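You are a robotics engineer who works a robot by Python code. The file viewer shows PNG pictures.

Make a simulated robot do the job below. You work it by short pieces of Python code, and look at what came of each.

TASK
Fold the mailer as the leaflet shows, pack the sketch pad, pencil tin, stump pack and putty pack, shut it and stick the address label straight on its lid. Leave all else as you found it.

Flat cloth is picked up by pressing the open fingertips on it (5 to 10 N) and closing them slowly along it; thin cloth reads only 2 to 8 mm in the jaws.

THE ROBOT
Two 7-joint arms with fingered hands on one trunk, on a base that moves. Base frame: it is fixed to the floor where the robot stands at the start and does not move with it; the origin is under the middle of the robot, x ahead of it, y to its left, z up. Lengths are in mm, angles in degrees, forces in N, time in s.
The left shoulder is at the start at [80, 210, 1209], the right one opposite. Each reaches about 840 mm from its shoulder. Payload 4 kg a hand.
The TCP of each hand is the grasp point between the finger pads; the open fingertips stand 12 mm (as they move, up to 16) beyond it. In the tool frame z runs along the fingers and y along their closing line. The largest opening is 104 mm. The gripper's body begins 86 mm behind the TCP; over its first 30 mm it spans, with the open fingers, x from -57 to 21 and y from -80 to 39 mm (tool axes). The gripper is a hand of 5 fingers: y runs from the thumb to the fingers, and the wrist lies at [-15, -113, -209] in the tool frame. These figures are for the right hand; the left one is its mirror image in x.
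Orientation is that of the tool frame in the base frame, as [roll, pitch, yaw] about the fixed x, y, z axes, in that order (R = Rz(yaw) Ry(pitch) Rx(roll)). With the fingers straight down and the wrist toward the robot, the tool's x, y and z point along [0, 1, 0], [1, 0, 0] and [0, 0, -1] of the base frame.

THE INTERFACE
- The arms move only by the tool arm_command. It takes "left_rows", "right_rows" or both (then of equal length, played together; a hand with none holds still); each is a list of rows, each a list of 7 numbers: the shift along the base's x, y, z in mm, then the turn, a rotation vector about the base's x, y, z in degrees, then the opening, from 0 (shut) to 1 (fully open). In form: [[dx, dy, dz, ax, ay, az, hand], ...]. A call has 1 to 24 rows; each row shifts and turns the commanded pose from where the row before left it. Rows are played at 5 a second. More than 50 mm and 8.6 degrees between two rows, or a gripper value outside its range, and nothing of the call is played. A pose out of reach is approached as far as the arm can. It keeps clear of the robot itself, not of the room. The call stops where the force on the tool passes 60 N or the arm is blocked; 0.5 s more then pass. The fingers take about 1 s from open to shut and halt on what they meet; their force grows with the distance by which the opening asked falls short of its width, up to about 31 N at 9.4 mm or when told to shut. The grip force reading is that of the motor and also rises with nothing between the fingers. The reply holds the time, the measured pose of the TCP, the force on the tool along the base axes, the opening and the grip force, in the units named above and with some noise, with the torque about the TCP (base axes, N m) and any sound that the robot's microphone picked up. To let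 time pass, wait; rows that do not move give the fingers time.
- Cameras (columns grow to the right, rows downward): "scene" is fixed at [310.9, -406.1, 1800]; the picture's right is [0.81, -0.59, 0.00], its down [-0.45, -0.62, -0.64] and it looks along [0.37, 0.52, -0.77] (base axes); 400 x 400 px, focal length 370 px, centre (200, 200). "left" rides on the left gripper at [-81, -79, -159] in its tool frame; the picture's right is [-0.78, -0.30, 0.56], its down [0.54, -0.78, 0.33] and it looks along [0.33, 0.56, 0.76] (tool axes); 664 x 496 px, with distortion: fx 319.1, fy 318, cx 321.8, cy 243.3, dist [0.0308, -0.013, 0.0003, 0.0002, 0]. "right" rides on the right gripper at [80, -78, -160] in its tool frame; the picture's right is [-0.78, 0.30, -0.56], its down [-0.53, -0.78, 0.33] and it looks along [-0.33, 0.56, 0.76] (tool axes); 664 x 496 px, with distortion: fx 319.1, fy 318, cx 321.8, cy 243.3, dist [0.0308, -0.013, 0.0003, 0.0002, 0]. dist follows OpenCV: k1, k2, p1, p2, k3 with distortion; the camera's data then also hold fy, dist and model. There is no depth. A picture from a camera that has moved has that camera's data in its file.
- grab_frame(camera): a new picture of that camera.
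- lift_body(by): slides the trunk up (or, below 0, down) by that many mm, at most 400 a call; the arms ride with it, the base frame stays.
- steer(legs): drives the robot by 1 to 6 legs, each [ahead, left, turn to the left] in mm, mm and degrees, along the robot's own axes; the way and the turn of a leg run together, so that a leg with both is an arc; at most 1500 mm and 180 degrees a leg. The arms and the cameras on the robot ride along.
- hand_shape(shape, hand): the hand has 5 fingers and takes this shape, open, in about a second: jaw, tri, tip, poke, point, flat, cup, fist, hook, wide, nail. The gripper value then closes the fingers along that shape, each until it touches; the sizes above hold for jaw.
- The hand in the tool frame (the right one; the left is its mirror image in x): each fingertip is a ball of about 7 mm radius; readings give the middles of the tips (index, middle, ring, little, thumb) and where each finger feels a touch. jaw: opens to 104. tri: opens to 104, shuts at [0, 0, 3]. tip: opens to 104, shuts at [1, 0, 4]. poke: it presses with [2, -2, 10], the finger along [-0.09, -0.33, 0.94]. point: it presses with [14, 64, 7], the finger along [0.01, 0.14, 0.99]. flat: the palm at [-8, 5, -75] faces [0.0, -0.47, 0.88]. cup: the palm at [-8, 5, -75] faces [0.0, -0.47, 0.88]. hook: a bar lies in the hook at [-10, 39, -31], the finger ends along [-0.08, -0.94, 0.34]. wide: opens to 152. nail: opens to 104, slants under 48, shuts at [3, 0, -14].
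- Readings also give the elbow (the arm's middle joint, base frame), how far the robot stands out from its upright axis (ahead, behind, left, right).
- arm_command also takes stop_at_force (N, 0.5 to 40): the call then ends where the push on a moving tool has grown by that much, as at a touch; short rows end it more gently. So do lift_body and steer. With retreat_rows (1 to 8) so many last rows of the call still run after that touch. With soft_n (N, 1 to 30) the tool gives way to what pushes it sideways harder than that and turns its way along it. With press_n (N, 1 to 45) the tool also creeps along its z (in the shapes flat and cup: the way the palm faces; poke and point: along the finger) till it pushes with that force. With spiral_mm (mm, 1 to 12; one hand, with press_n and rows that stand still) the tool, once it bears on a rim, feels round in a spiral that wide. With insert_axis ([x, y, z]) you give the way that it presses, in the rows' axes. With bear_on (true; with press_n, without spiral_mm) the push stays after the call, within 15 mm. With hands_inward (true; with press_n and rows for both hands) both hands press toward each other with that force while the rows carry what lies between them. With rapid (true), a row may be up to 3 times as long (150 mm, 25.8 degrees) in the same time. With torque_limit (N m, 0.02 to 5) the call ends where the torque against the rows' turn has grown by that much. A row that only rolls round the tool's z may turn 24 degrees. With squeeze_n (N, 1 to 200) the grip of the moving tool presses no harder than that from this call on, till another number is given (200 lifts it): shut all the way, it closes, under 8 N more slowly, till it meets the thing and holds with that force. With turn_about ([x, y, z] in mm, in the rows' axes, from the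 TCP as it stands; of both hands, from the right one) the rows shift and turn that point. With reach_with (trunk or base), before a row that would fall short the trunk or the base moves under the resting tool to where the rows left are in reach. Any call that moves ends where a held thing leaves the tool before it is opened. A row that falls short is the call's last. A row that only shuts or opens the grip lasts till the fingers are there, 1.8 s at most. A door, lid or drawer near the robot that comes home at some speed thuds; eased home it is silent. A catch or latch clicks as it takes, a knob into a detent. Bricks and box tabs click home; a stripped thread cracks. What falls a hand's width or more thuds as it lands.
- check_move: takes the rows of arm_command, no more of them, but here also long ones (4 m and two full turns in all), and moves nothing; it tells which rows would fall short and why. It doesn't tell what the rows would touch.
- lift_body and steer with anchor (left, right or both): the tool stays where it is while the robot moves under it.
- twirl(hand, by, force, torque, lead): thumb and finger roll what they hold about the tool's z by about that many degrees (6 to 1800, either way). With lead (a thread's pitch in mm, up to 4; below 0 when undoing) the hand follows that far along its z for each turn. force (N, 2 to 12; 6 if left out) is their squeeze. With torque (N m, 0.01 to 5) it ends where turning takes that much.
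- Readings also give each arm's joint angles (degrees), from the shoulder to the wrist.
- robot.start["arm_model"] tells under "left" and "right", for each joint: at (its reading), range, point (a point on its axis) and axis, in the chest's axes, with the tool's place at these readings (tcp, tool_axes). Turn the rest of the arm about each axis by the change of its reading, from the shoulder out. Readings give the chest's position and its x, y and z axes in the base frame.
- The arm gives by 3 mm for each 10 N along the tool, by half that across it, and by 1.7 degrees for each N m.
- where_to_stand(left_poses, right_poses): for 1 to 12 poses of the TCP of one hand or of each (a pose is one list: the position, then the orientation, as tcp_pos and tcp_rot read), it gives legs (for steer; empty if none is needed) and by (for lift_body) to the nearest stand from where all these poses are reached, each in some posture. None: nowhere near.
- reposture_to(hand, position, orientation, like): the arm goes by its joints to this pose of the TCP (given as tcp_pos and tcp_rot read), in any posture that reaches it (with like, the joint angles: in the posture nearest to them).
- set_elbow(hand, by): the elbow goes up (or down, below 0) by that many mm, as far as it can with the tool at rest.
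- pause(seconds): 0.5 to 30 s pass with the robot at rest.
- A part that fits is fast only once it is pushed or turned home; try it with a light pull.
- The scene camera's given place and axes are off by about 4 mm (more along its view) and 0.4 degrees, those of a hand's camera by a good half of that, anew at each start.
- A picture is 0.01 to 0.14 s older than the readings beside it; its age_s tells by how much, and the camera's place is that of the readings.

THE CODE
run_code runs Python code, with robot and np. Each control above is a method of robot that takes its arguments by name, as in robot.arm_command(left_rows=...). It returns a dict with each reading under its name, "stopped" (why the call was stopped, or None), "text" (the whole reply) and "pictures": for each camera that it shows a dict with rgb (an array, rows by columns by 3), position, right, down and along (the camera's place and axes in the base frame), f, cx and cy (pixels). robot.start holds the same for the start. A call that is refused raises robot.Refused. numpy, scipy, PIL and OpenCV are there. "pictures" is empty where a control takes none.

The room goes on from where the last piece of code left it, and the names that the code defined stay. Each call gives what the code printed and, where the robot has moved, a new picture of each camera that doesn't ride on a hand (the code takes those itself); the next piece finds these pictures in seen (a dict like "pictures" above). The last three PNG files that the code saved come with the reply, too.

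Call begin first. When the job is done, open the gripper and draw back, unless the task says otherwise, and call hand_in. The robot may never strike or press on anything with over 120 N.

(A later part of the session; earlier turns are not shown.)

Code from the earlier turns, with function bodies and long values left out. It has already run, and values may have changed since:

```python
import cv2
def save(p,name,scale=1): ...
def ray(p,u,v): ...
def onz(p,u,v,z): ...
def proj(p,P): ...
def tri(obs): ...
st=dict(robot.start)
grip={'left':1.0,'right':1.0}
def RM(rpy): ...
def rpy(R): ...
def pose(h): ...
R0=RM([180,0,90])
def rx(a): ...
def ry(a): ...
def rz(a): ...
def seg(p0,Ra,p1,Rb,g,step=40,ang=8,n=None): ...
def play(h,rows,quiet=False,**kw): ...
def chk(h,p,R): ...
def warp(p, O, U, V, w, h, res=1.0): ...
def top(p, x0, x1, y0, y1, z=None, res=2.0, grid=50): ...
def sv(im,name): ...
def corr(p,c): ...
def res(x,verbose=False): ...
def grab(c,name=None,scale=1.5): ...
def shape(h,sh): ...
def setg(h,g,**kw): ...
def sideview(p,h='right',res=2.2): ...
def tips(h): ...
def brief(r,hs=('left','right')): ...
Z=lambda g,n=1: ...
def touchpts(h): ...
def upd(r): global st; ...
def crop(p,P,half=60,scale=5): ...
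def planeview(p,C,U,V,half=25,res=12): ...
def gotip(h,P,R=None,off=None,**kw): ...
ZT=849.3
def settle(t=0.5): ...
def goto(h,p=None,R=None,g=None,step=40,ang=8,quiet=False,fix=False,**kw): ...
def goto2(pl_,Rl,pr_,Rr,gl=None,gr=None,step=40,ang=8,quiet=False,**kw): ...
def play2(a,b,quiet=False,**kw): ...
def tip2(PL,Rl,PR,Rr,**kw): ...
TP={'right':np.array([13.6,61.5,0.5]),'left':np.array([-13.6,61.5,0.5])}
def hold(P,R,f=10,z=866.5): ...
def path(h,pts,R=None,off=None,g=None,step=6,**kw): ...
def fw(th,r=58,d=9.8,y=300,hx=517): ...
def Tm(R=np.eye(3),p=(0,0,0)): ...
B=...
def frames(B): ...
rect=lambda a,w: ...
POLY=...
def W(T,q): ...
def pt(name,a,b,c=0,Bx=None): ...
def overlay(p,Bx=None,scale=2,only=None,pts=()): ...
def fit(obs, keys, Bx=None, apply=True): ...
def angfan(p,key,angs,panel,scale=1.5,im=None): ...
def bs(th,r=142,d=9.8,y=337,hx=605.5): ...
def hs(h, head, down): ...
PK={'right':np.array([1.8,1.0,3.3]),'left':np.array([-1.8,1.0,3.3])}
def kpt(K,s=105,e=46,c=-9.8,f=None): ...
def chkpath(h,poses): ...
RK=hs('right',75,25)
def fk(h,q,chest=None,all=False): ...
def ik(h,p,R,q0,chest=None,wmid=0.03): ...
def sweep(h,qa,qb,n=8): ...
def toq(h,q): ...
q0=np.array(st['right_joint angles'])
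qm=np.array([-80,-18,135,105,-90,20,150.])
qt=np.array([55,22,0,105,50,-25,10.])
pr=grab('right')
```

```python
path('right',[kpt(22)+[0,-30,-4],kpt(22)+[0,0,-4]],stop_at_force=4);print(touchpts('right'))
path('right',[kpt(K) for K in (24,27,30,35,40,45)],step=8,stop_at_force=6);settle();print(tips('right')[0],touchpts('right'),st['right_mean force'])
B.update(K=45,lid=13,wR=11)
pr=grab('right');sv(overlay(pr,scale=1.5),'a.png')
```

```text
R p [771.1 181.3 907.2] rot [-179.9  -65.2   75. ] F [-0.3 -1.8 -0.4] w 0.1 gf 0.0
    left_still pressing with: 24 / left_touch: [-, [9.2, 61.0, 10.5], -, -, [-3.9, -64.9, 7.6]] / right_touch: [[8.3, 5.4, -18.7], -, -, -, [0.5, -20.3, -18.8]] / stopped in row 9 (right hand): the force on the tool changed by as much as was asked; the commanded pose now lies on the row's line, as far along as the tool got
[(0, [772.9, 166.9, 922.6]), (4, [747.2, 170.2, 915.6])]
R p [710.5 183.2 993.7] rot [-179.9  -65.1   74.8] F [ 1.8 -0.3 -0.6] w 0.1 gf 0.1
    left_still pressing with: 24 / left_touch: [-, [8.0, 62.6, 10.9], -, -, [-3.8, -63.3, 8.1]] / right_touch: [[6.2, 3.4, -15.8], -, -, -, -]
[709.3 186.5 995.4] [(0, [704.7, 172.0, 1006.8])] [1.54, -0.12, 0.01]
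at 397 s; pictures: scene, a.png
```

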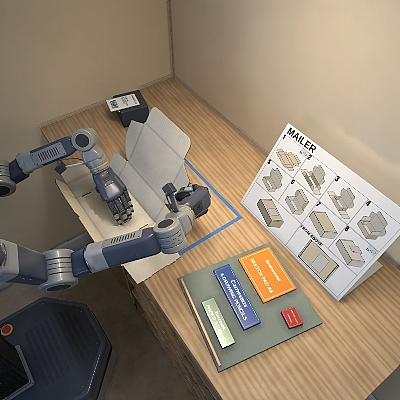

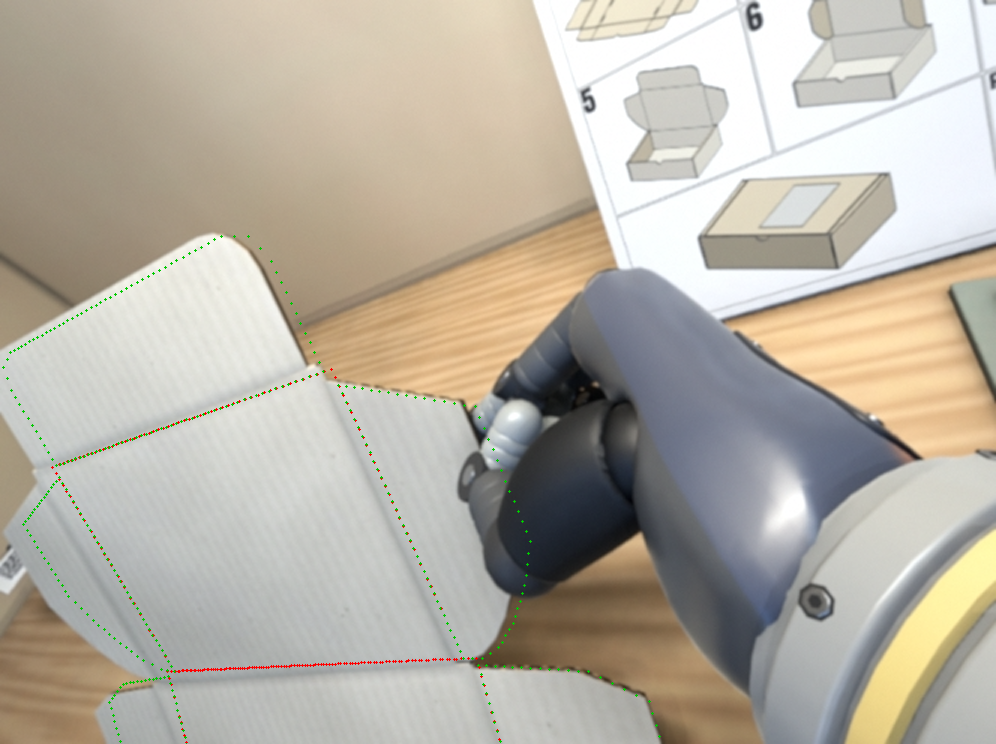

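```python
path('right',[kpt(K)+[0,2,0] for K in (50,55,60,65,70,75,80)],step=8,stop_at_force=5);settle();print(tips('right')[0],touchpts('right'),st['right_mean force'])
B.update(K=80,lid=13,wR=11)
pr=grab('right');pl=grab('left');sv(overlay(pr,scale=1.5),'a.png');sv(overlay(pl,scale=1.5),'b.png')
```

```text
R p [ 609.5  185.  1028.7] rot [-179.9  -65.1   74.8] F [ 1.4 -1.2 -0.6] w 0.1 gf 0.1
    left_still pressing with: 24 / left_touch: [-, [8.3, 62.2, 11.5], -, -, [-3.4, -64.6, 8.0]] / right_touch: [[1.6, -8.8, 0.5], -, -, -, -]
[ 605.4  188.7 1031. ] [(0, [599.7, 190.9, 1031.3])] [1.42, -0.66, -0.5]
at 405 s; pictures: scene, a.png, b.png
```

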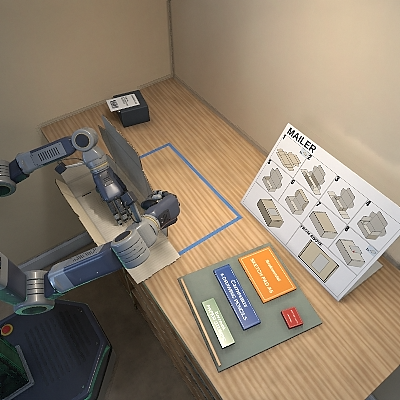

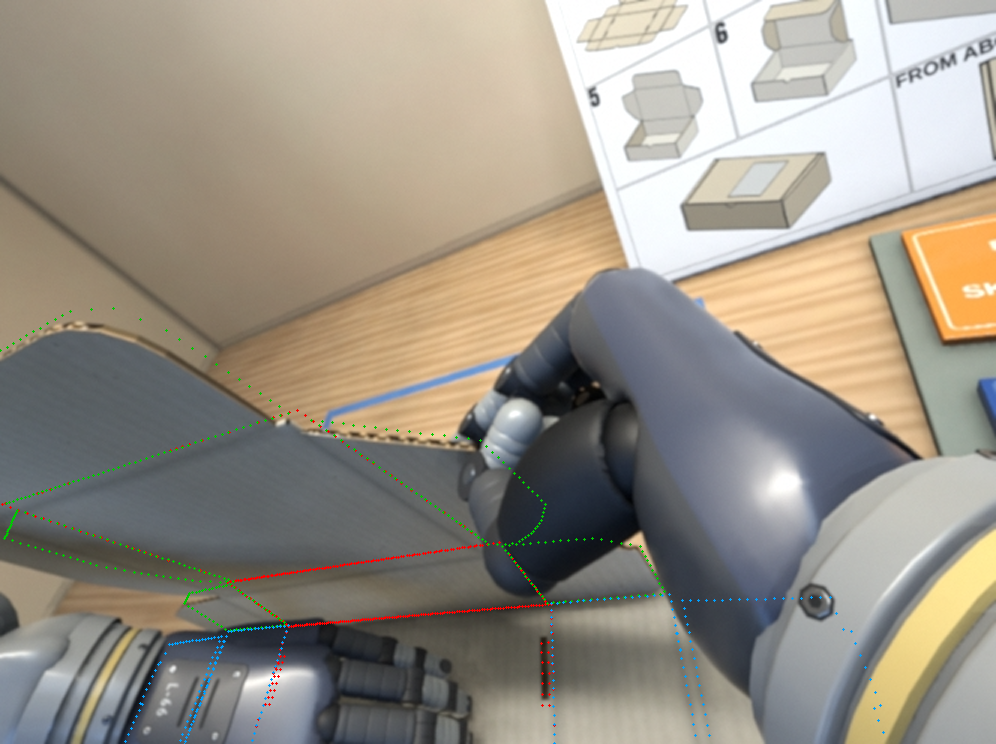

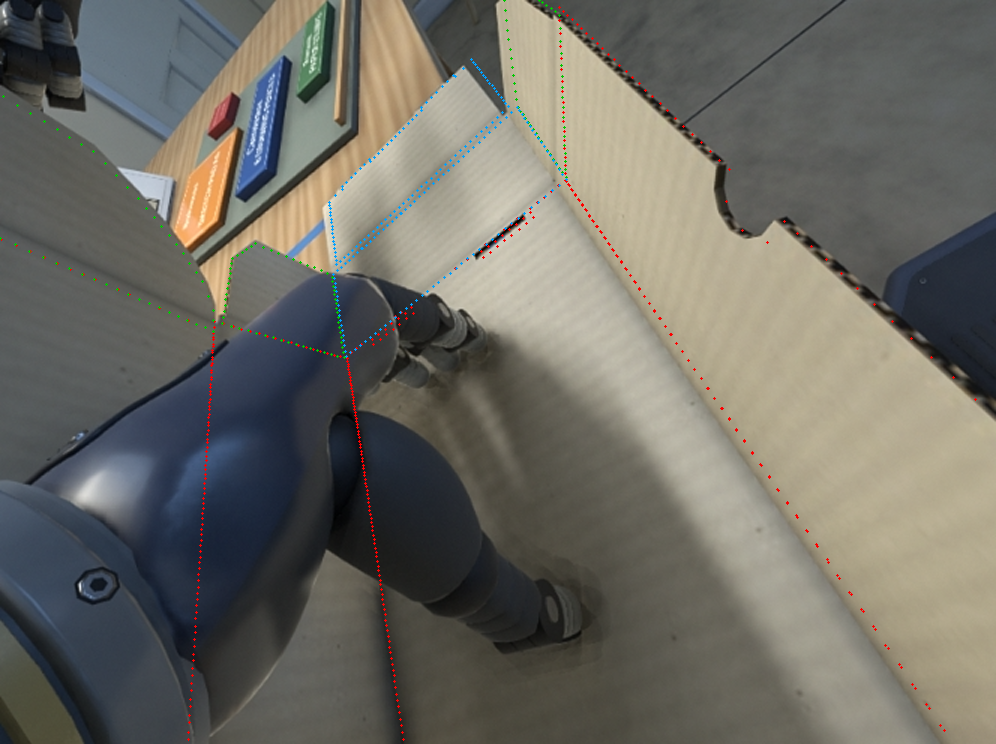

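```python
path('right',[kpt(K,f=f)+[0,1,0] for K,f in ((74,.75),(68,.5),(62,.25),(57,0),(55,0))],step=8,stop_at_force=4,quiet=True);settle();print(tips('right')[0],touchpts('right'),st['right_mean force'])
B.update(K=57,lid=0,wR=0)
pr=grab('right');sv(overlay(pr,scale=1.5),'a.png')
play('left',[[0,0,5,0,0,0,1]]*2+[[0,0,20,0,0,0,1]]*4,quiet=True)
goto('left',[530,480,960],rz(-60)@R0,quiet=True)
chkpath('left',[([545,575,950],rz(-15)@R0),([545,575,863],rz(-15)@R0)])
```

```text
[714.6 187.6 995.2] None [0.3, -0.05, 0.18]
every row is in reach
left
at 419 s; pictures: scene, a.png
```

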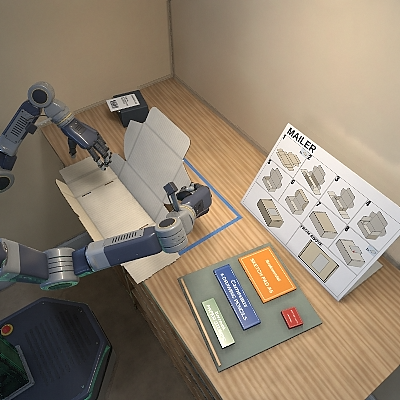

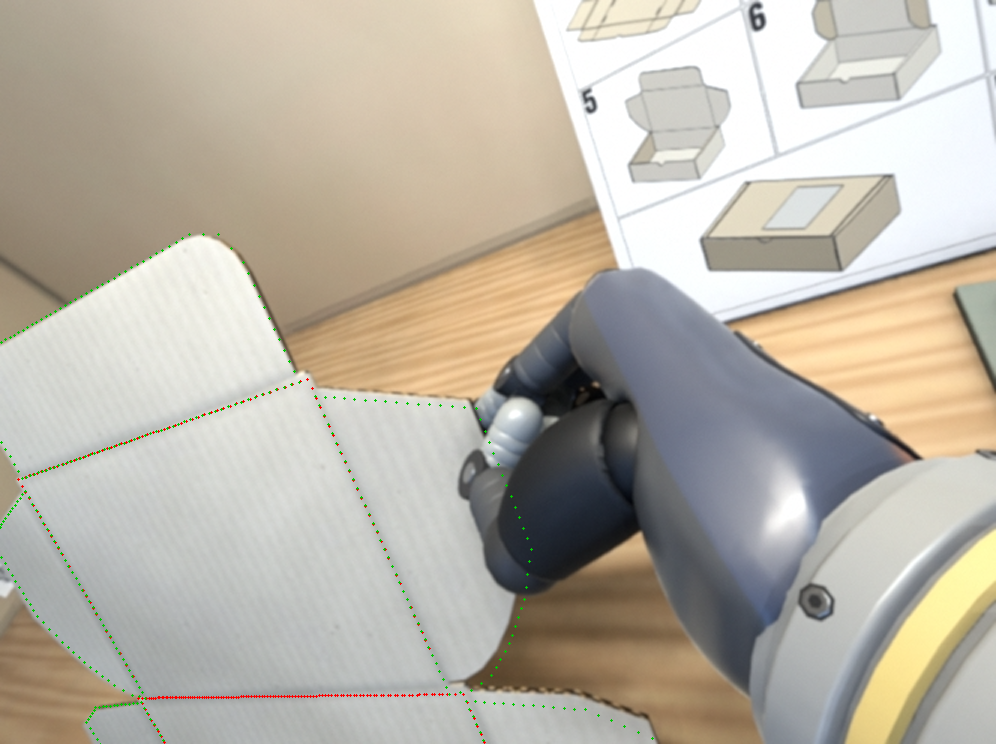

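```python
RS=rz(-25)@R0
goto('left',[540,580,950],RS,g=0.8,quiet=True)
hold([540,580],RS,f=30,z=867.5);print(tips('left'))
def kpt2(K,f): 
    b=dict(B);b.update(K=K,lid=14.5*f,wR=11*f);return pt('wR',47,100,-9.8,b)
path('right',[kpt2(K,f) for K,f in ((58,0),(64,.3),(72,.65),(80,1),(85,1),(90,1),(95,1),(100,1))],step=8,stop_at_force=5);settle();print(tips('right')[0],touchpts('right'),st['right_mean force'])
B.update(K=100,lid=14.5,wR=11)
pr=grab('right');pl=grab('left');sv(overlay(pr,scale=1.5),'a.png');sv(overlay(pl,scale=1.5),'b.png')
```

```text
L p [541.9 579.2 862.8] rot [179.1  -0.9  65.3] F [-3.2  0.1 30.9] w 83.8 gf 0.1
    left_mean force: [-0.6, -0.37, 22.89] / left_still pressing with: 30 / left_touch: [-, [7.5, 50.1, 12.0], -, -, [-4.0, -56.5, 10.1]] / right_mean force: [0.29, 0.02, -0.08]
[[583.5 553.9 859.3]
 [589.6 569.1 860. ]
 [599.3 583.2 863. ]
 [604.3 597.1 879.2]
 [495.8 600.5 859.7]]
R p [ 549.   184.1 1016.1] rot [-179.8  -65.2   74.8] F [ 1.3 -0.8  0.5] w 0.1 gf 0.0
    left_still pressing with: 30 / left_touch: [-, [7.9, 50.1, 11.1], -, -, [-2.5, -56.2, 9.8]] / right_touch: [[0.3, -7.3, 3.0], -, -, -, -]
[ 550.8  187.6 1017.5] [(0, [544.7, 188.5, 1014.9])] [0.92, -0.41, 0.73]
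at 437 s; pictures: scene, a.png, b.png
```

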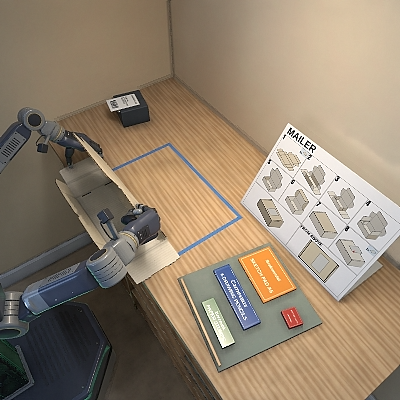

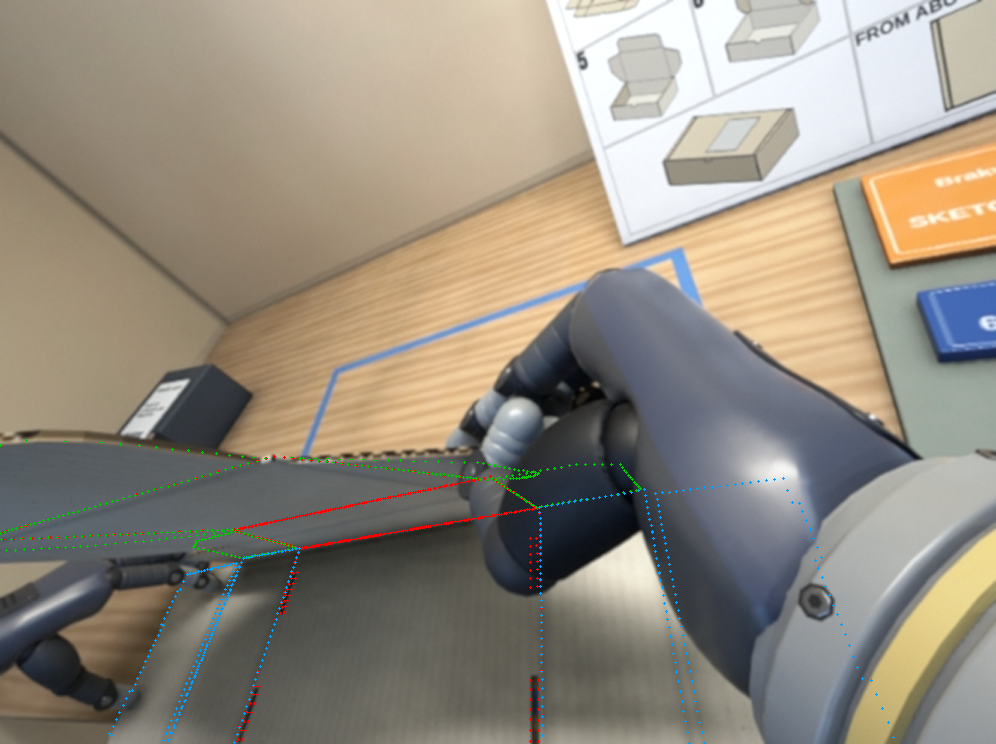

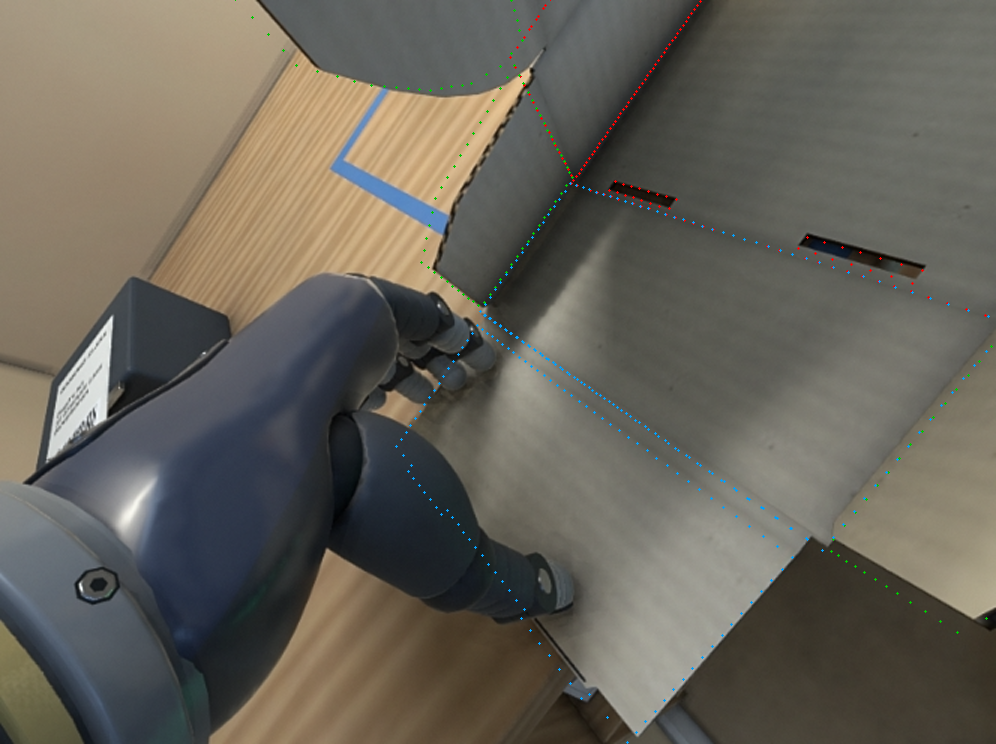

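```python
path('right',[kpt2(K,1) for K in (104,108)],step=8,stop_at_force=5);settle();print(st['right_joint angles'])
path('right',[kpt2(K,f) for K,f in ((102,.75),(96,.5),(91,.25),(86,0),(84,0))],step=8,stop_at_force=4,quiet=True);settle();print(tips('right')[0],touchpts('right'),st['right_mean force'])
B.update(K=88,lid=0,wR=0)
pr=grab('right');pl=grab('left');sv(overlay(pr,scale=1.5),'a.png');sv(overlay(pl,scale=1.5),'b.png')
```

```text
R p [ 526.7  180.5 1005.3] rot [-179.8  -65.2   74.7] F [ 1.2 -0.3  0.3] w 0.1 gf 0.1
    left_still pressing with: 30 / left_touch: [-, [8.5, 50.1, 11.4], -, -, [-4.2, -56.4, 9.3]] / right_touch: [[-1.0, -5.3, 3.5], -, -, -, -]
[-13.1, -1.7, 37.4, 115.0, 59.4, -72.4, 18.6]
[ 630.9  188.6 1024.5] None [0.37, -0.18, 0.47]
at 446 s; pictures: scene, a.png, b.png
```

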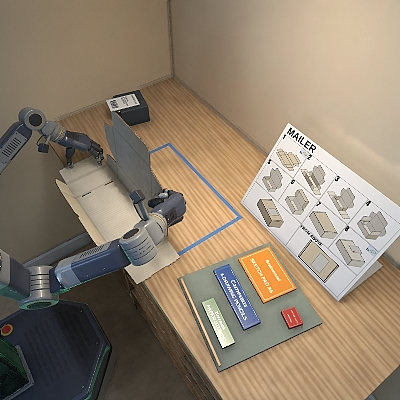

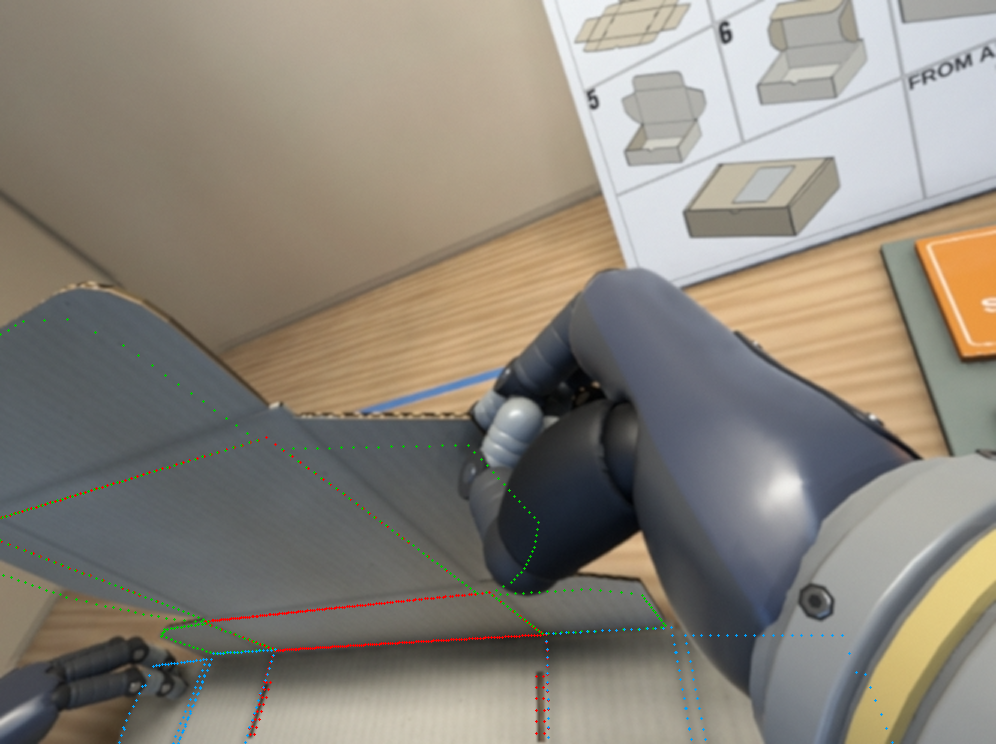

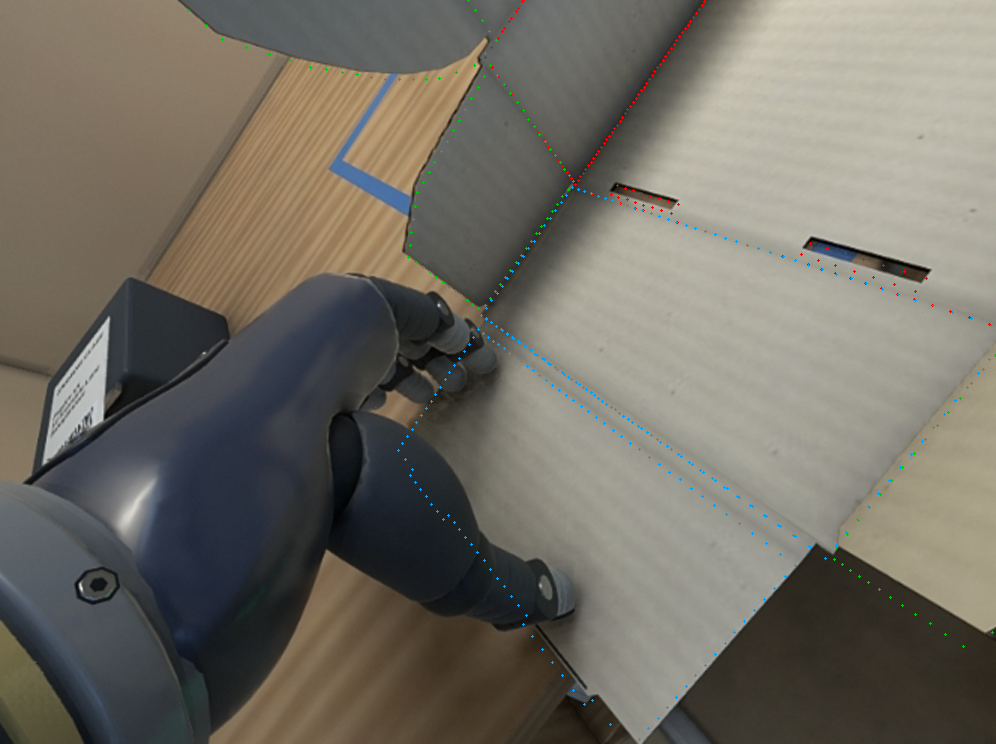

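```python
print(st['right_joint angles'])
path('right',[kpt2(K,f) for K,f in ((91,.25),(96,.5),(102,.75),(108,1),(112,1))],step=8,stop_at_force=5);settle(1);print(st['right_joint angles'])
path('right',[kpt2(K,f) for K,f in ((106,.75),(100,.5),(95,.25),(90,0),(87,0))],step=8,stop_at_force=4,quiet=True);settle();print(tips('right')[0],touchpts('right'),st['right_mean force'])
path('right',[kpt2(87,0)+[0,-70,0]],step=12,quiet=True);settle();print(st['right_joint angles'])
B.update(K=89,lid=0,wR=0)
pr=grab('right');pl=grab('left');sv(overlay(pr,scale=1.5),'a.png');sv(overlay(pl,scale=1.5),'b.png')
```

```text
[-12.4, 21.2, 36.6, 98.3, 46.6, -76.4, 17.6]
R p [ 515.4  182.6 1001. ] rot [179.9 -65.2  75. ] F [ 1.  -0.8  0.8] w 0.1 gf 0.1
    left_still pressing with: 30 / left_touch: [[-9.6, 51.0, 11.6], [7.4, 48.4, 10.6], -, -, [-2.8, -57.2, 10.7]] / right_touch: [[-1.1, -4.3, 4.6], -, -, -, [6.7, -15.6, -21.9]]
[-14.0, -5.1, 37.9, 116.6, 61.3, -70.6, 18.3]
[ 620.3  185.7 1027.1] None [0.16, 0.31, -0.18]
[-1.7, 26.0, 39.8, 93.3, 49.4, -87.1, 10.0]
at 461 s; pictures: scene, a.png, b.png
```

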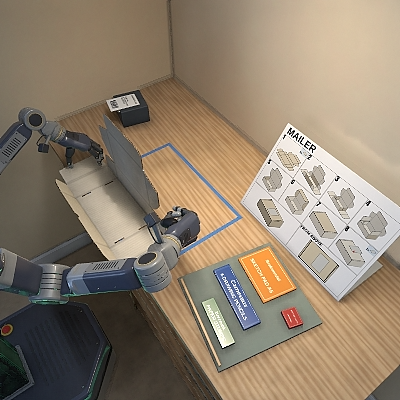

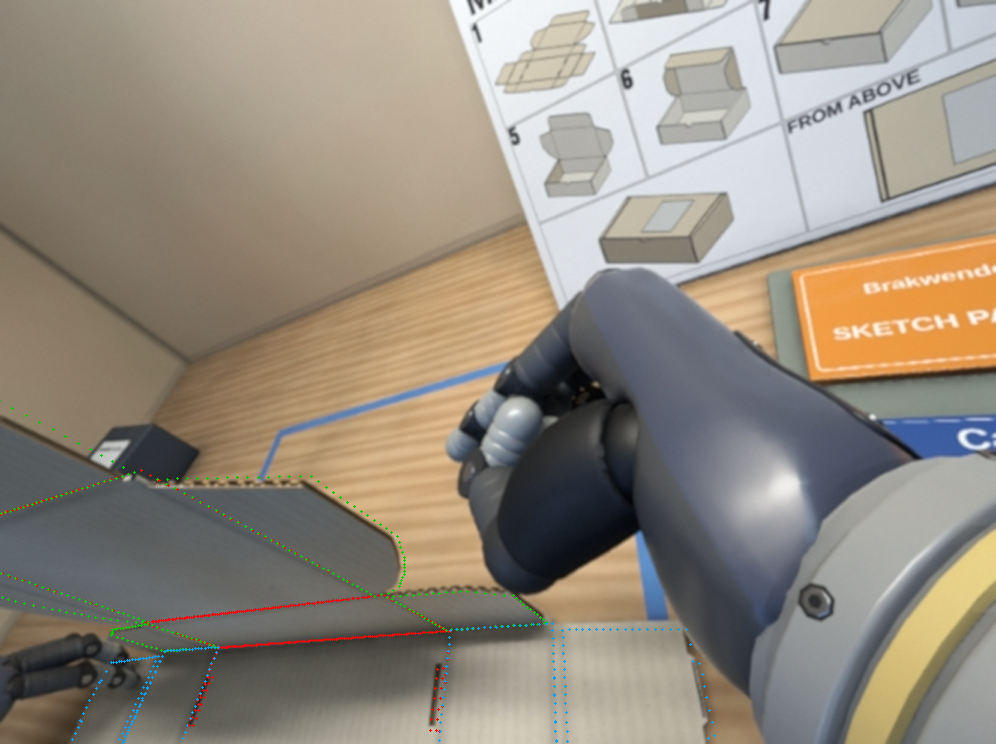

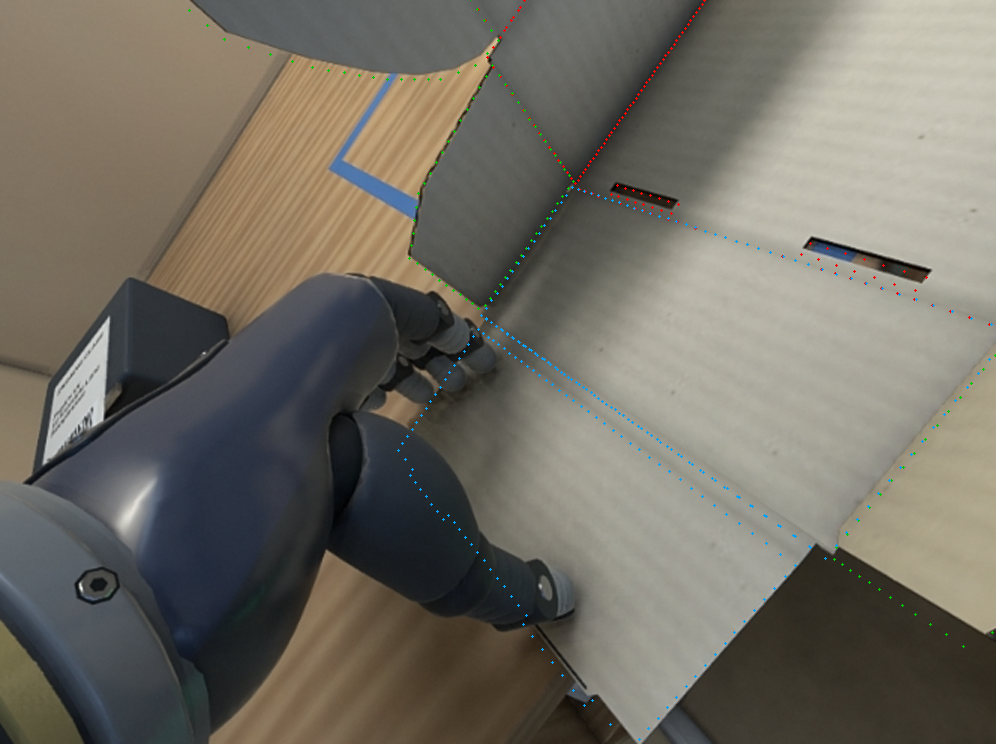

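```python
def chain(pts,rs,n=3):
    out=[]
    for (a,b),(ra,rb) in zip(zip(pts[:-1],pts[1:]),zip(rs[:-1],rs[1:])):
        for t in np.linspace(0,1,n,endpoint=False): out.append(list(np.array(a)*(1-t)+np.array(b)*t)+[ra*(1-t)+rb*t])
    return out+[list(pts[-1])+[rs[-1]]]
MCP=[(10,33,-80),(-9,35,-80),(-28,33,-82),(-46,28,-87)]
def handmodel(h,sh,g=1.0):
    S={}
    S['palm']=sum([chain([(x,24,-86),(x*0.8-3,-40,-122)],[12,16],4) for x in (9,-9,-27,-45)],[])
    S['wrist']=chain([(-15,-55,-133),(-15,-85,-172),(-15,-113,-209)],[33,40,46])
    S['cam']=chain([(15,-85,-170),(80,-80,-163)],[8,8],4)+[[82,-82,-166,24]]
    curl=[[MCP[1],(-9,30,-32),(-9,3,-31),(-9,-5,-50)],[MCP[2],(-26,26,-37),(-26,1,-38),(-25,-8,-57)],[MCP[3],(-41,20,-47),(-39,0,-46),(-37,-9,-63)]]
    tb=(2,-28,-88);fr=[10,8.5,7.5,7];tr=[18,13,8.5,7.5]
    if sh=='point':
        F=[[MCP[0],(12,46,-36),(13,55,-12),(13.6,61.5,.5)]]+[[tuple(np.array(p)+[0,-3,-6]) for p in c] for c in curl];T=[tb,(10,-24,-50),(16,9,-26),(17.6,30.8,-26)]
    elif sh=='poke':
        F=[[MCP[0],(5,19,-33),(3,9,-10),(1.8,1,3.3)]]+curl;T=[tb,(4,-35,-50),(6,-20,-24),(7,-2,-40)]
    elif sh in('jaw','tri','tip','wide'):
        w=7+52*g
        F=[[MCP[0],(7,22+.47*w,-32),(6,9+.8*w,-11),(6,w,3)],[MCP[1],(-10,28+.58*w,-36),(-11,12+.86*w,-13),(-11,w,4)],[MCP[2],(-28,27+.55*w,-40),(-28,12+.85*w,-17),(-28,w+1,0)],[MCP[3],(-45,25+.5*w,-52),(-44,13+.8*w,-33),(-43,w,-17)]]
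        if sh=='tip':F=[F[0]]+curl
        if sh=='tri':F=F[:2]+curl[1:]
        T=[tb,(0,-22-.4*w,-48),(0,-10-.75*w,-16),(0,-w,2.5)]
    for n,f in zip(('index','middle','ring','little'),F):S[n]=chain(f,fr)
    S['thumb']=chain(T,tr)
    S={k:np.array(v,float) for k,v in S.items()}
    if h=='left':
        for v in S.values():v[:,0]*=-1
    return S
def spheres(h,p,R,sh=None,g=None):
    S=handmodel(h,sh or st[h+'_shape'],grip[h] if g is None else g)
    return {k:np.c_[v[:,:3]@R.T+p,v[:,3]] for k,v in S.items()}
def polydist(T,Q,P):
    L=(P-T[:3,3])@T[:3,:3];c=Q.astype(np.float32)
    d2=np.array([max(0,-cv2.pointPolygonTest(c,(float(a),float(b)),True)) for a,b in L[:,:2]])
    dz=np.maximum(np.maximum(L[:,2],-3-L[:,2]),0)
    return np.hypot(d2,dz)
def clear(h,p,R,sh=None,g=None,Bx=None,lim=8,other=True):
    S=spheres(h,np.array(p,float),R,sh,g);Fr=frames(Bx or B);out=[]
    if other:
        o='left' if h=='right' else 'right';O=np.vstack(list(spheres(o,*pose(o)).values()))
    for k,v in S.items():
        for n in POLY:
            d=(polydist(Fr[n],POLY[n],v[:,:3])-v[:,3]).min()
            if d<lim:out.append((k,n,round(d)))
        m=v[:,0]+v[:,3]>474
        if m.any():
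            d=(v[m,2]-v[m,3]-ZT).min()
            if d<lim:out.append((k,'table',round(d)))
        if other:
            d=(np.linalg.norm(v[:,None,:3]-O[None,:,:3],axis=2)-v[:,None,3]-O[None,:,3]).min()
            if d<lim+10:out.append((k,'OTHER',round(d)))
    return out
def drawhand(im,p,h,scale=1.5):
    for k,v in spheres(h,*pose(h)).items():
        for s_ in v:
            u,w=proj(p,s_[:3])[0]*scale;r_=s_[3]*p['f']*scale/np.linalg.norm(s_[:3]-p['position'])
            if abs(u)<3000 and abs(w)<3000: cv2.circle(im,(int(u),int(w)),int(r_),(255,255,0),1)
    return im
sv(drawhand(drawhand(overlay(pr,scale=1.5),pr,'left'),pr,'right'),'a.png')
B.update(K=89.5)
play('left',[[0,0,5,0,0,0,.8]]*2+[[0,0,25,0,0,0,1]]*5,quiet=True)
goto2([560,620,1020],rz(-40)@R0,[600,20,1060],rz(30)@ry(-25)@R0,quiet=True)
r_=upd(robot.steer(legs=[[-80,0,0]]));brief(r_);print(st['robot x, y, heading'],st['left_joint angles'],st['right_joint angles'])
pl=grab('left');sv(overlay(pl,scale=1.5),'b.png')
```

```text
L p [ 479.7  620.9 1018.7] rot [-179.9   -0.2   50. ] F [ 0.4  0.8 -0.1] w 98.5 gf 0.0
R p [ 519.3   19.1 1061.5] rot [154.8   0.  120.2] F [ 0.8 -0.8  0. ] w 0.1 gf 0.1
[-7.2, 335.9, -0.2] [31.5, 39.7, -6.9, 97.9, 41.4, -112.7, -40.4] [18.6, 37.0, 24.0, 98.6, 44.5, -102.1, -49.3]
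at 469 s; pictures: scene, a.png, b.png
```

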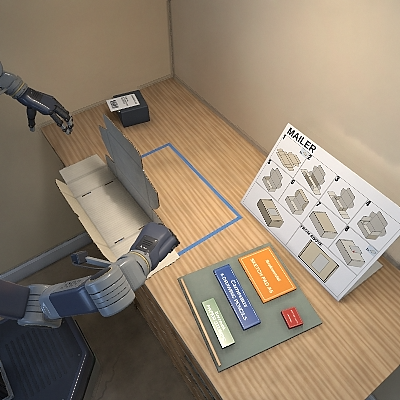

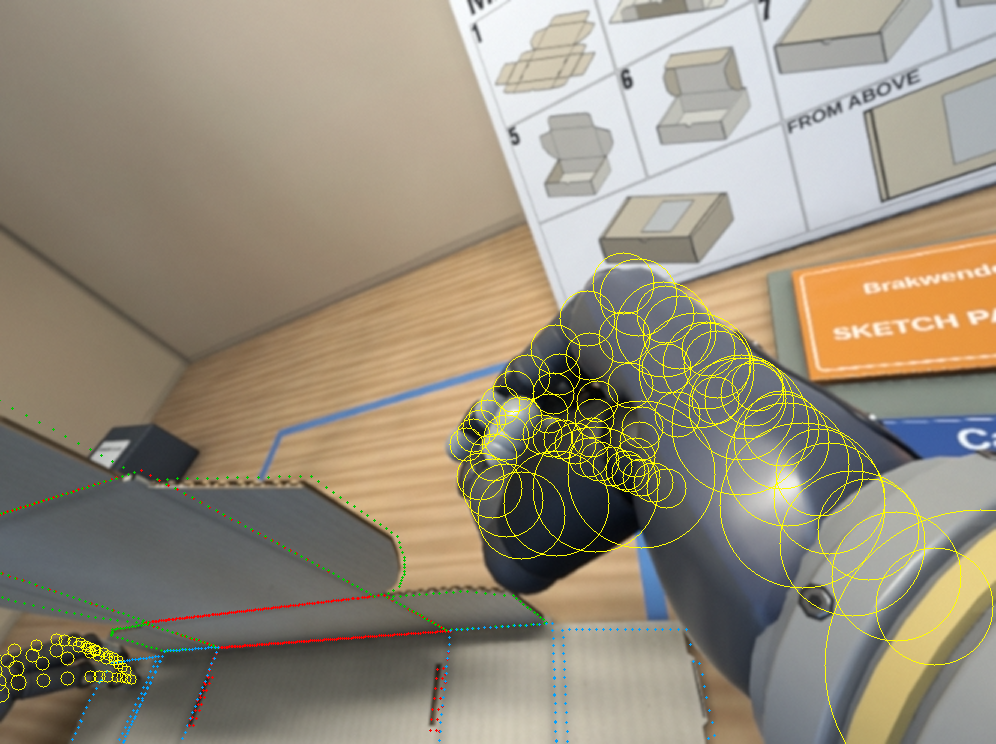

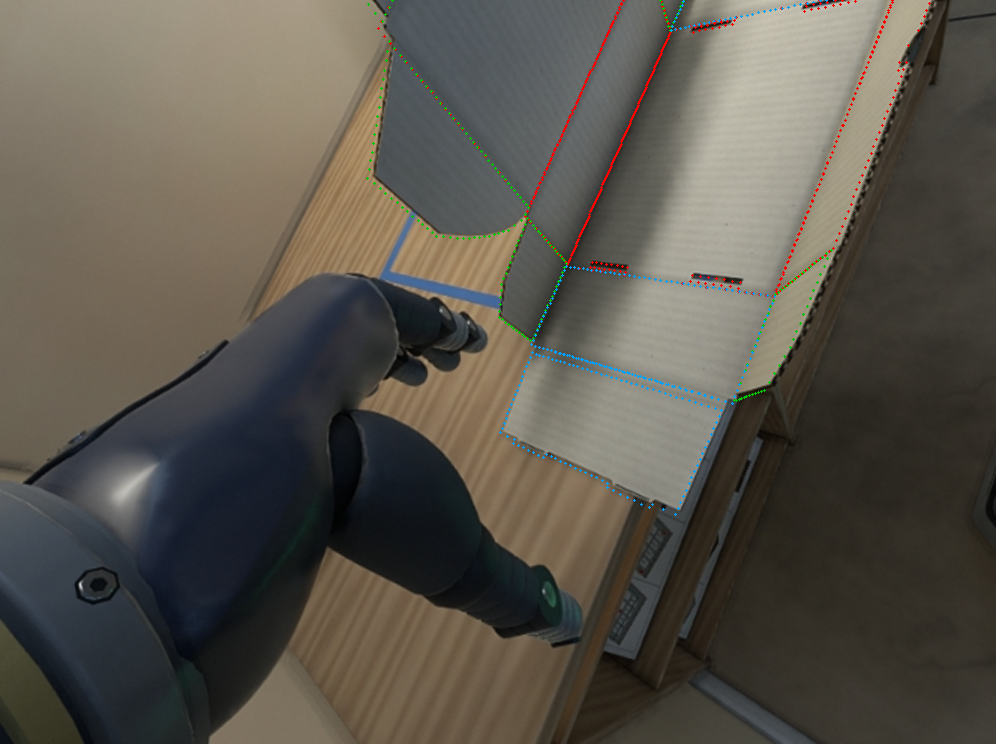

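```python
RH=rx(-1.0)@rz(-85)@R0
print(clear('left',[528,380,863],RH,lim=12))
goto('left',[528,380,1000],RH,quiet=True)
hold([528,380],RH,f=24)
shape('right','point');TP['right']=np.array([13.6,61.5,0.5])
RR=rz(25)@ry(-28)@R0
def fpt(F,r=56,v=-45):
    b=dict(B);b['F']=F;return pt('F',r,-v,-9.8,b)
for F in (55,90,114):
    b=dict(B);b['F']=max(F,64);print(F,fpt(F),clear('right',fpt(F)-RR@TP['right'],RR,Bx=b))
chkpath('right',[(np.array(P)-RR@TP['right'],RR) for P in ([385,150,1020],[385,290,905],fpt(55),fpt(90),fpt(114))])
```

```text
[('index', 'base', 2), ('index', 'table', 5), ('middle', 'base', 1), ('middle', 'table', 4), ('ring', 'base', 5), ('ring', 'table', 8), ('thumb', 'base', 0), ('thumb', 'table', 3)]
L p [527.4 378.5 862.7] rot [177.7  -1.    4.4] F [-4.3  3.3 25.2] w 103.7 gf 0.2
    left_mean force: [-2.76, 1.97, 19.39] / left_still pressing with: 24 / left_touch: [-, [7.7, 60.3, 11.8], -, -, [-1.3, -61.3, 6.6]] / right_mean force: [-0.11, 0.12, -0.05]
55 [405.5 299.8 892.6] []
90 [435.9 299.6 908.3] [('index', 'F', 0)]
114 [459.5 299.5 907.4] [('index', 'F', 0)]
every row is in reach
right
at 479 s; pictures: scene
```

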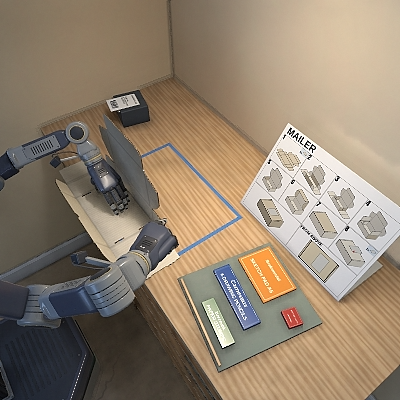

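```python
path('right',[[385,150,1020],[385,290,905]],R=RR,step=35,quiet=True);settle();print(st['right_joint angles'])
path('right',[fpt(F) for F in (55,65,75,85,95,105,113)],step=7,stop_at_force=8);settle(1);print(tips('right')[0],touchpts('right'),st['right_mean force'])
pl=grab('left');B['F']=113;sv(overlay(pl,scale=1.5),'a.png')
path('right',[fpt(F) for F in (100,90,80,72)],step=10,quiet=True);settle(1)
pl=grab('left');B['F']=89;sv(overlay(pl,scale=1.5),'b.png')
```

```text
[11.8, -39.6, -12.4, 122.1, 43.5, -31.1, -58.6]
R p [414.4 267.4 881.1] rot [151.6  -0.2 115.3] F [-4.1  0.   1.5] w 95.9 gf 0.1
    left_still pressing with: 24 / left_touch: [-, [7.9, 62.2, 11.2], -, -, [-4.4, -65.5, 6.8]] / right_touch: [[11.3, 67.2, 6.0], -, -, -, -]
[458.6 303.2 910.7] [(0, [467.0, 303.2, 909.9])] [-3.38, -0.09, -0.07]
at 496 s; pictures: scene, a.png, b.png
```

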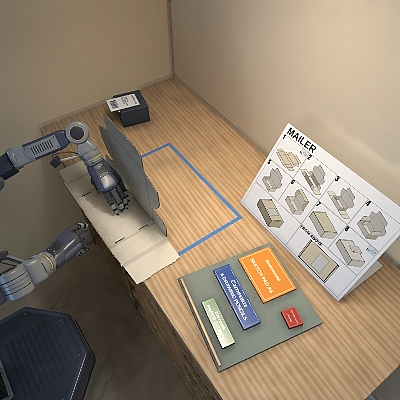

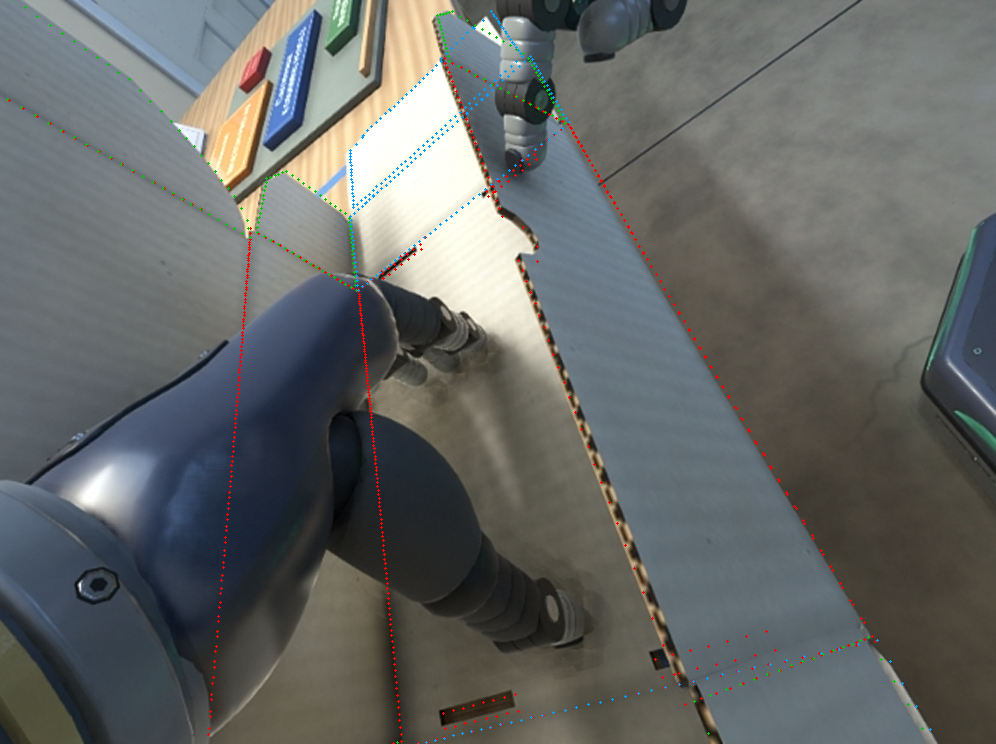

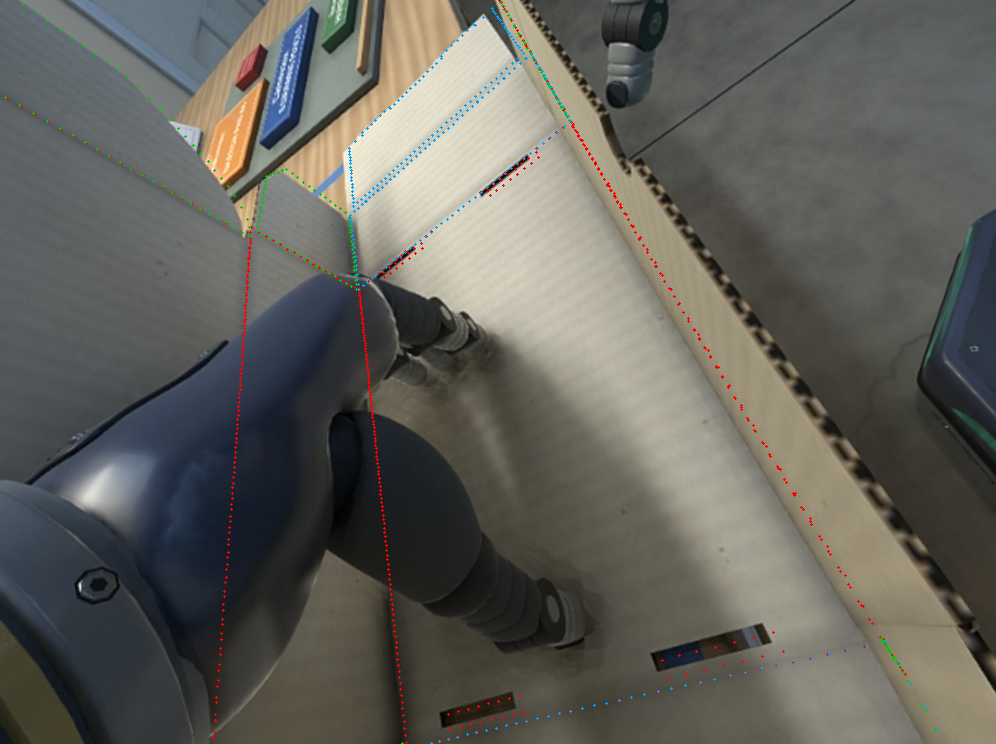

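```python
path('right',[fpt(F) for F in (85,95,105,113,119.5)],step=7,stop_at_force=8);settle(1)
path('right',[fpt(F) for F in (108,100,90,80,76)],step=10,quiet=True);settle(1)
pl=grab('left');sv(angfan(pl,'F',[86,88,90,92],'F'),'a.png');print(st['right_joint angles'])
```

```text
R p [419.3 263.2 876. ] rot [151.7  -0.2 115.2] F [-3.5  0.2  1.1] w 95.9 gf 0.1
    left_still pressing with: 24 / left_touch: [-, [6.9, 62.6, 11.1], -, -, [-4.1, -65.7, 6.9]] / right_touch: [[9.3, 68.5, 5.2], -, -, -, -]
[19.8, -31.4, -21.5, 118.1, 34.0, -34.5, -51.0]
at 505 s; pictures: scene, a.png
```

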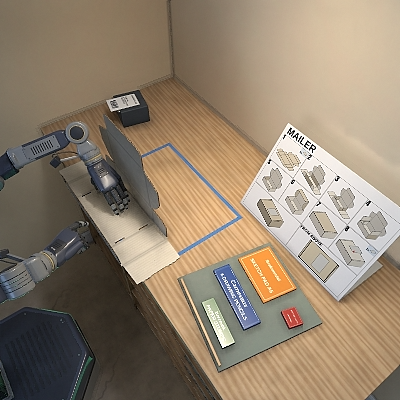

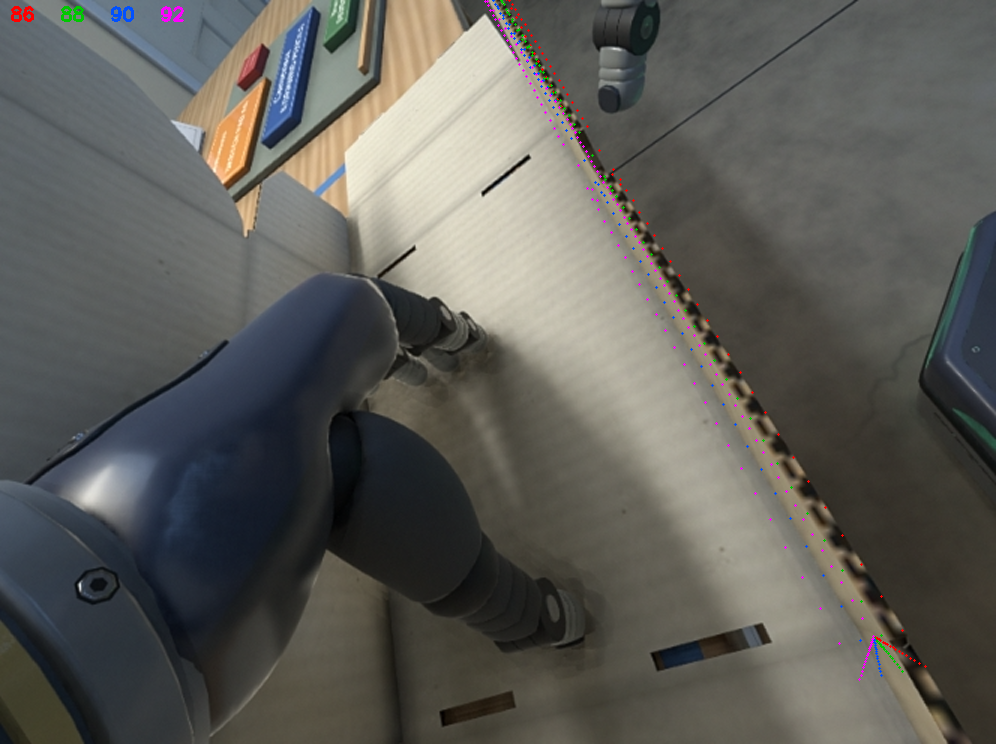

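```python
B['F']=88
def earpt(k,a,e=50,s=46,c=-9.8):
    b=dict(B);b[k]=a;sg=1 if POLY[k][1,1]>0 else -1
    return pt(k,e,sg*s,c,b)
def earplan(h,k,spec,lim=6):
    out=[]
    for a,head,pitch in spec:
        R=rz(head)@ry(pitch)@R0;P=earpt(k,a);b=dict(B);b[k]=max(a,B[k])
        print(a,P,clear(h,P-R@TP[h],R,Bx=b,lim=lim));out.append((P,R))
    return out
pF=earplan('right','eFR',[(-14,35,-15),(0,35,-15),(20,42,-15),(40,50,-15),(60,58,-15),(80,66,-15),(100,72,-15),(118,75,-15)])
chkpath('right',[(np.array(P)-R@TP['right'],R) for P,R in [([400,250,905],RR)]+pF])
pK=earplan('right','eKR',[(-14,100,-15),(0,100,-15),(20,92,-15),(40,80,-15),(60,65,-15),(80,55,-12),(100,48,-10),(118,45,-10)])
chkpath('right',[(np.array(P)-R@TP['right'],R) for P,R in [([400,250,905],RR),([500,80,930],pF[-1][1])]+pK])
```

```text
-14 [421.7 180.6 897.5] []
0 [433.4 176.6 897.9] [('index', 'eFR', 0)]
20 [451.1 176.2 898.5] [('index', 'eFR', 0)]
40 [467.9 181.8 899.1] [('index', 'eFR', 0)]
60 [481.7 192.8 899.6] [('index', 'eFR', 0)]
80 [491.  207.9 899.9] [('index', 'eFR', 0)]
100 [494.5 225.2 900. ] [('index', 'eFR', 0)]
118 [492.4 241.  900. ] [('index', 'eFR', 0)]
every row is in reach
right 
-14 [625.9 180.2 898.1] []
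0 [614.  176.4 898.2] [('index', 'eKR', 0)]
20 [596.3 176.2 898.4] [('index', 'eKR', 0)]
40 [579.6 182.  898.5] [('index', 'eKR', 0)]
60 [566.  193.2 898.6] [('index', 'eKR', 0)]
80 [556.9 208.4 898.7] [('index', 'eKR', 0)]
100 [553.6 225.8 898.7] [('index', 'eKR', 0)]
118 [555.9 241.6 898.7] [('index', 'eKR', 0)]
right hand would fall short: row 3, 4, 5 (row 3: joint 4 at its end (1 is at the shoulder); short by 71.0 mm and 9.0 degrees; another posture of the arm reaches the last pose; with reach_with the robot looks for a place from which the rows are in reach)
right
at 507 s; pictures: scene
```

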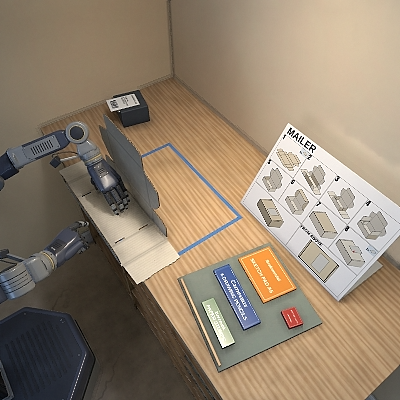

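```python
path('right',[[415,290,903],[412,185,898],pF[0][0]],R=[RR,pF[0][1],pF[0][1]],step=25,quiet=True);settle();print(st['right_joint angles'])
path('right',[p for p,R in pF[1:]],R=[R for p,R in pF[1:]],step=7,stop_at_force=5);settle(0.7);print(tips('right')[0],touchpts('right'),st['right_mean force'],st['right_joint angles'])
pl=grab('left');B['eFR']=118;sv(overlay(pl,scale=1.5),'a.png')
path('right',[earpt('eFR',a) for a in (100,85,70)],step=10,quiet=True);settle(0.7)
pl=grab('left');pr=grab('right');B['eFR']=87;sv(overlay(pl,scale=1.5),'b.png');sv(overlay(pr,scale=1.5),'c.png')
```

```text
[18.0, -10.2, 8.1, 117.6, 45.6, -79.8, -57.7]
R p [490.3 177.6 884.5] rot [164.7   0.3 164.8] F [-0.4 -1.3  0.7] w 0.2 gf 0.1
    left_still pressing with: 24 / left_touch: [-, [7.4, 62.0, 11.0], -, -, [-3.8, -65.5, 7.3]] / right_touch: [[18.8, 70.2, 5.2], -, -, -, -]
[492.6 238.4 900.8] [(0, [489.7, 246.1, 896.8])] [0.37, -0.22, 0.26] [13.8, 26.9, 2.7, 77.4, 52.2, -99.6, -79.6]
at 524 s; pictures: scene, a.png, b.png, c.png
```

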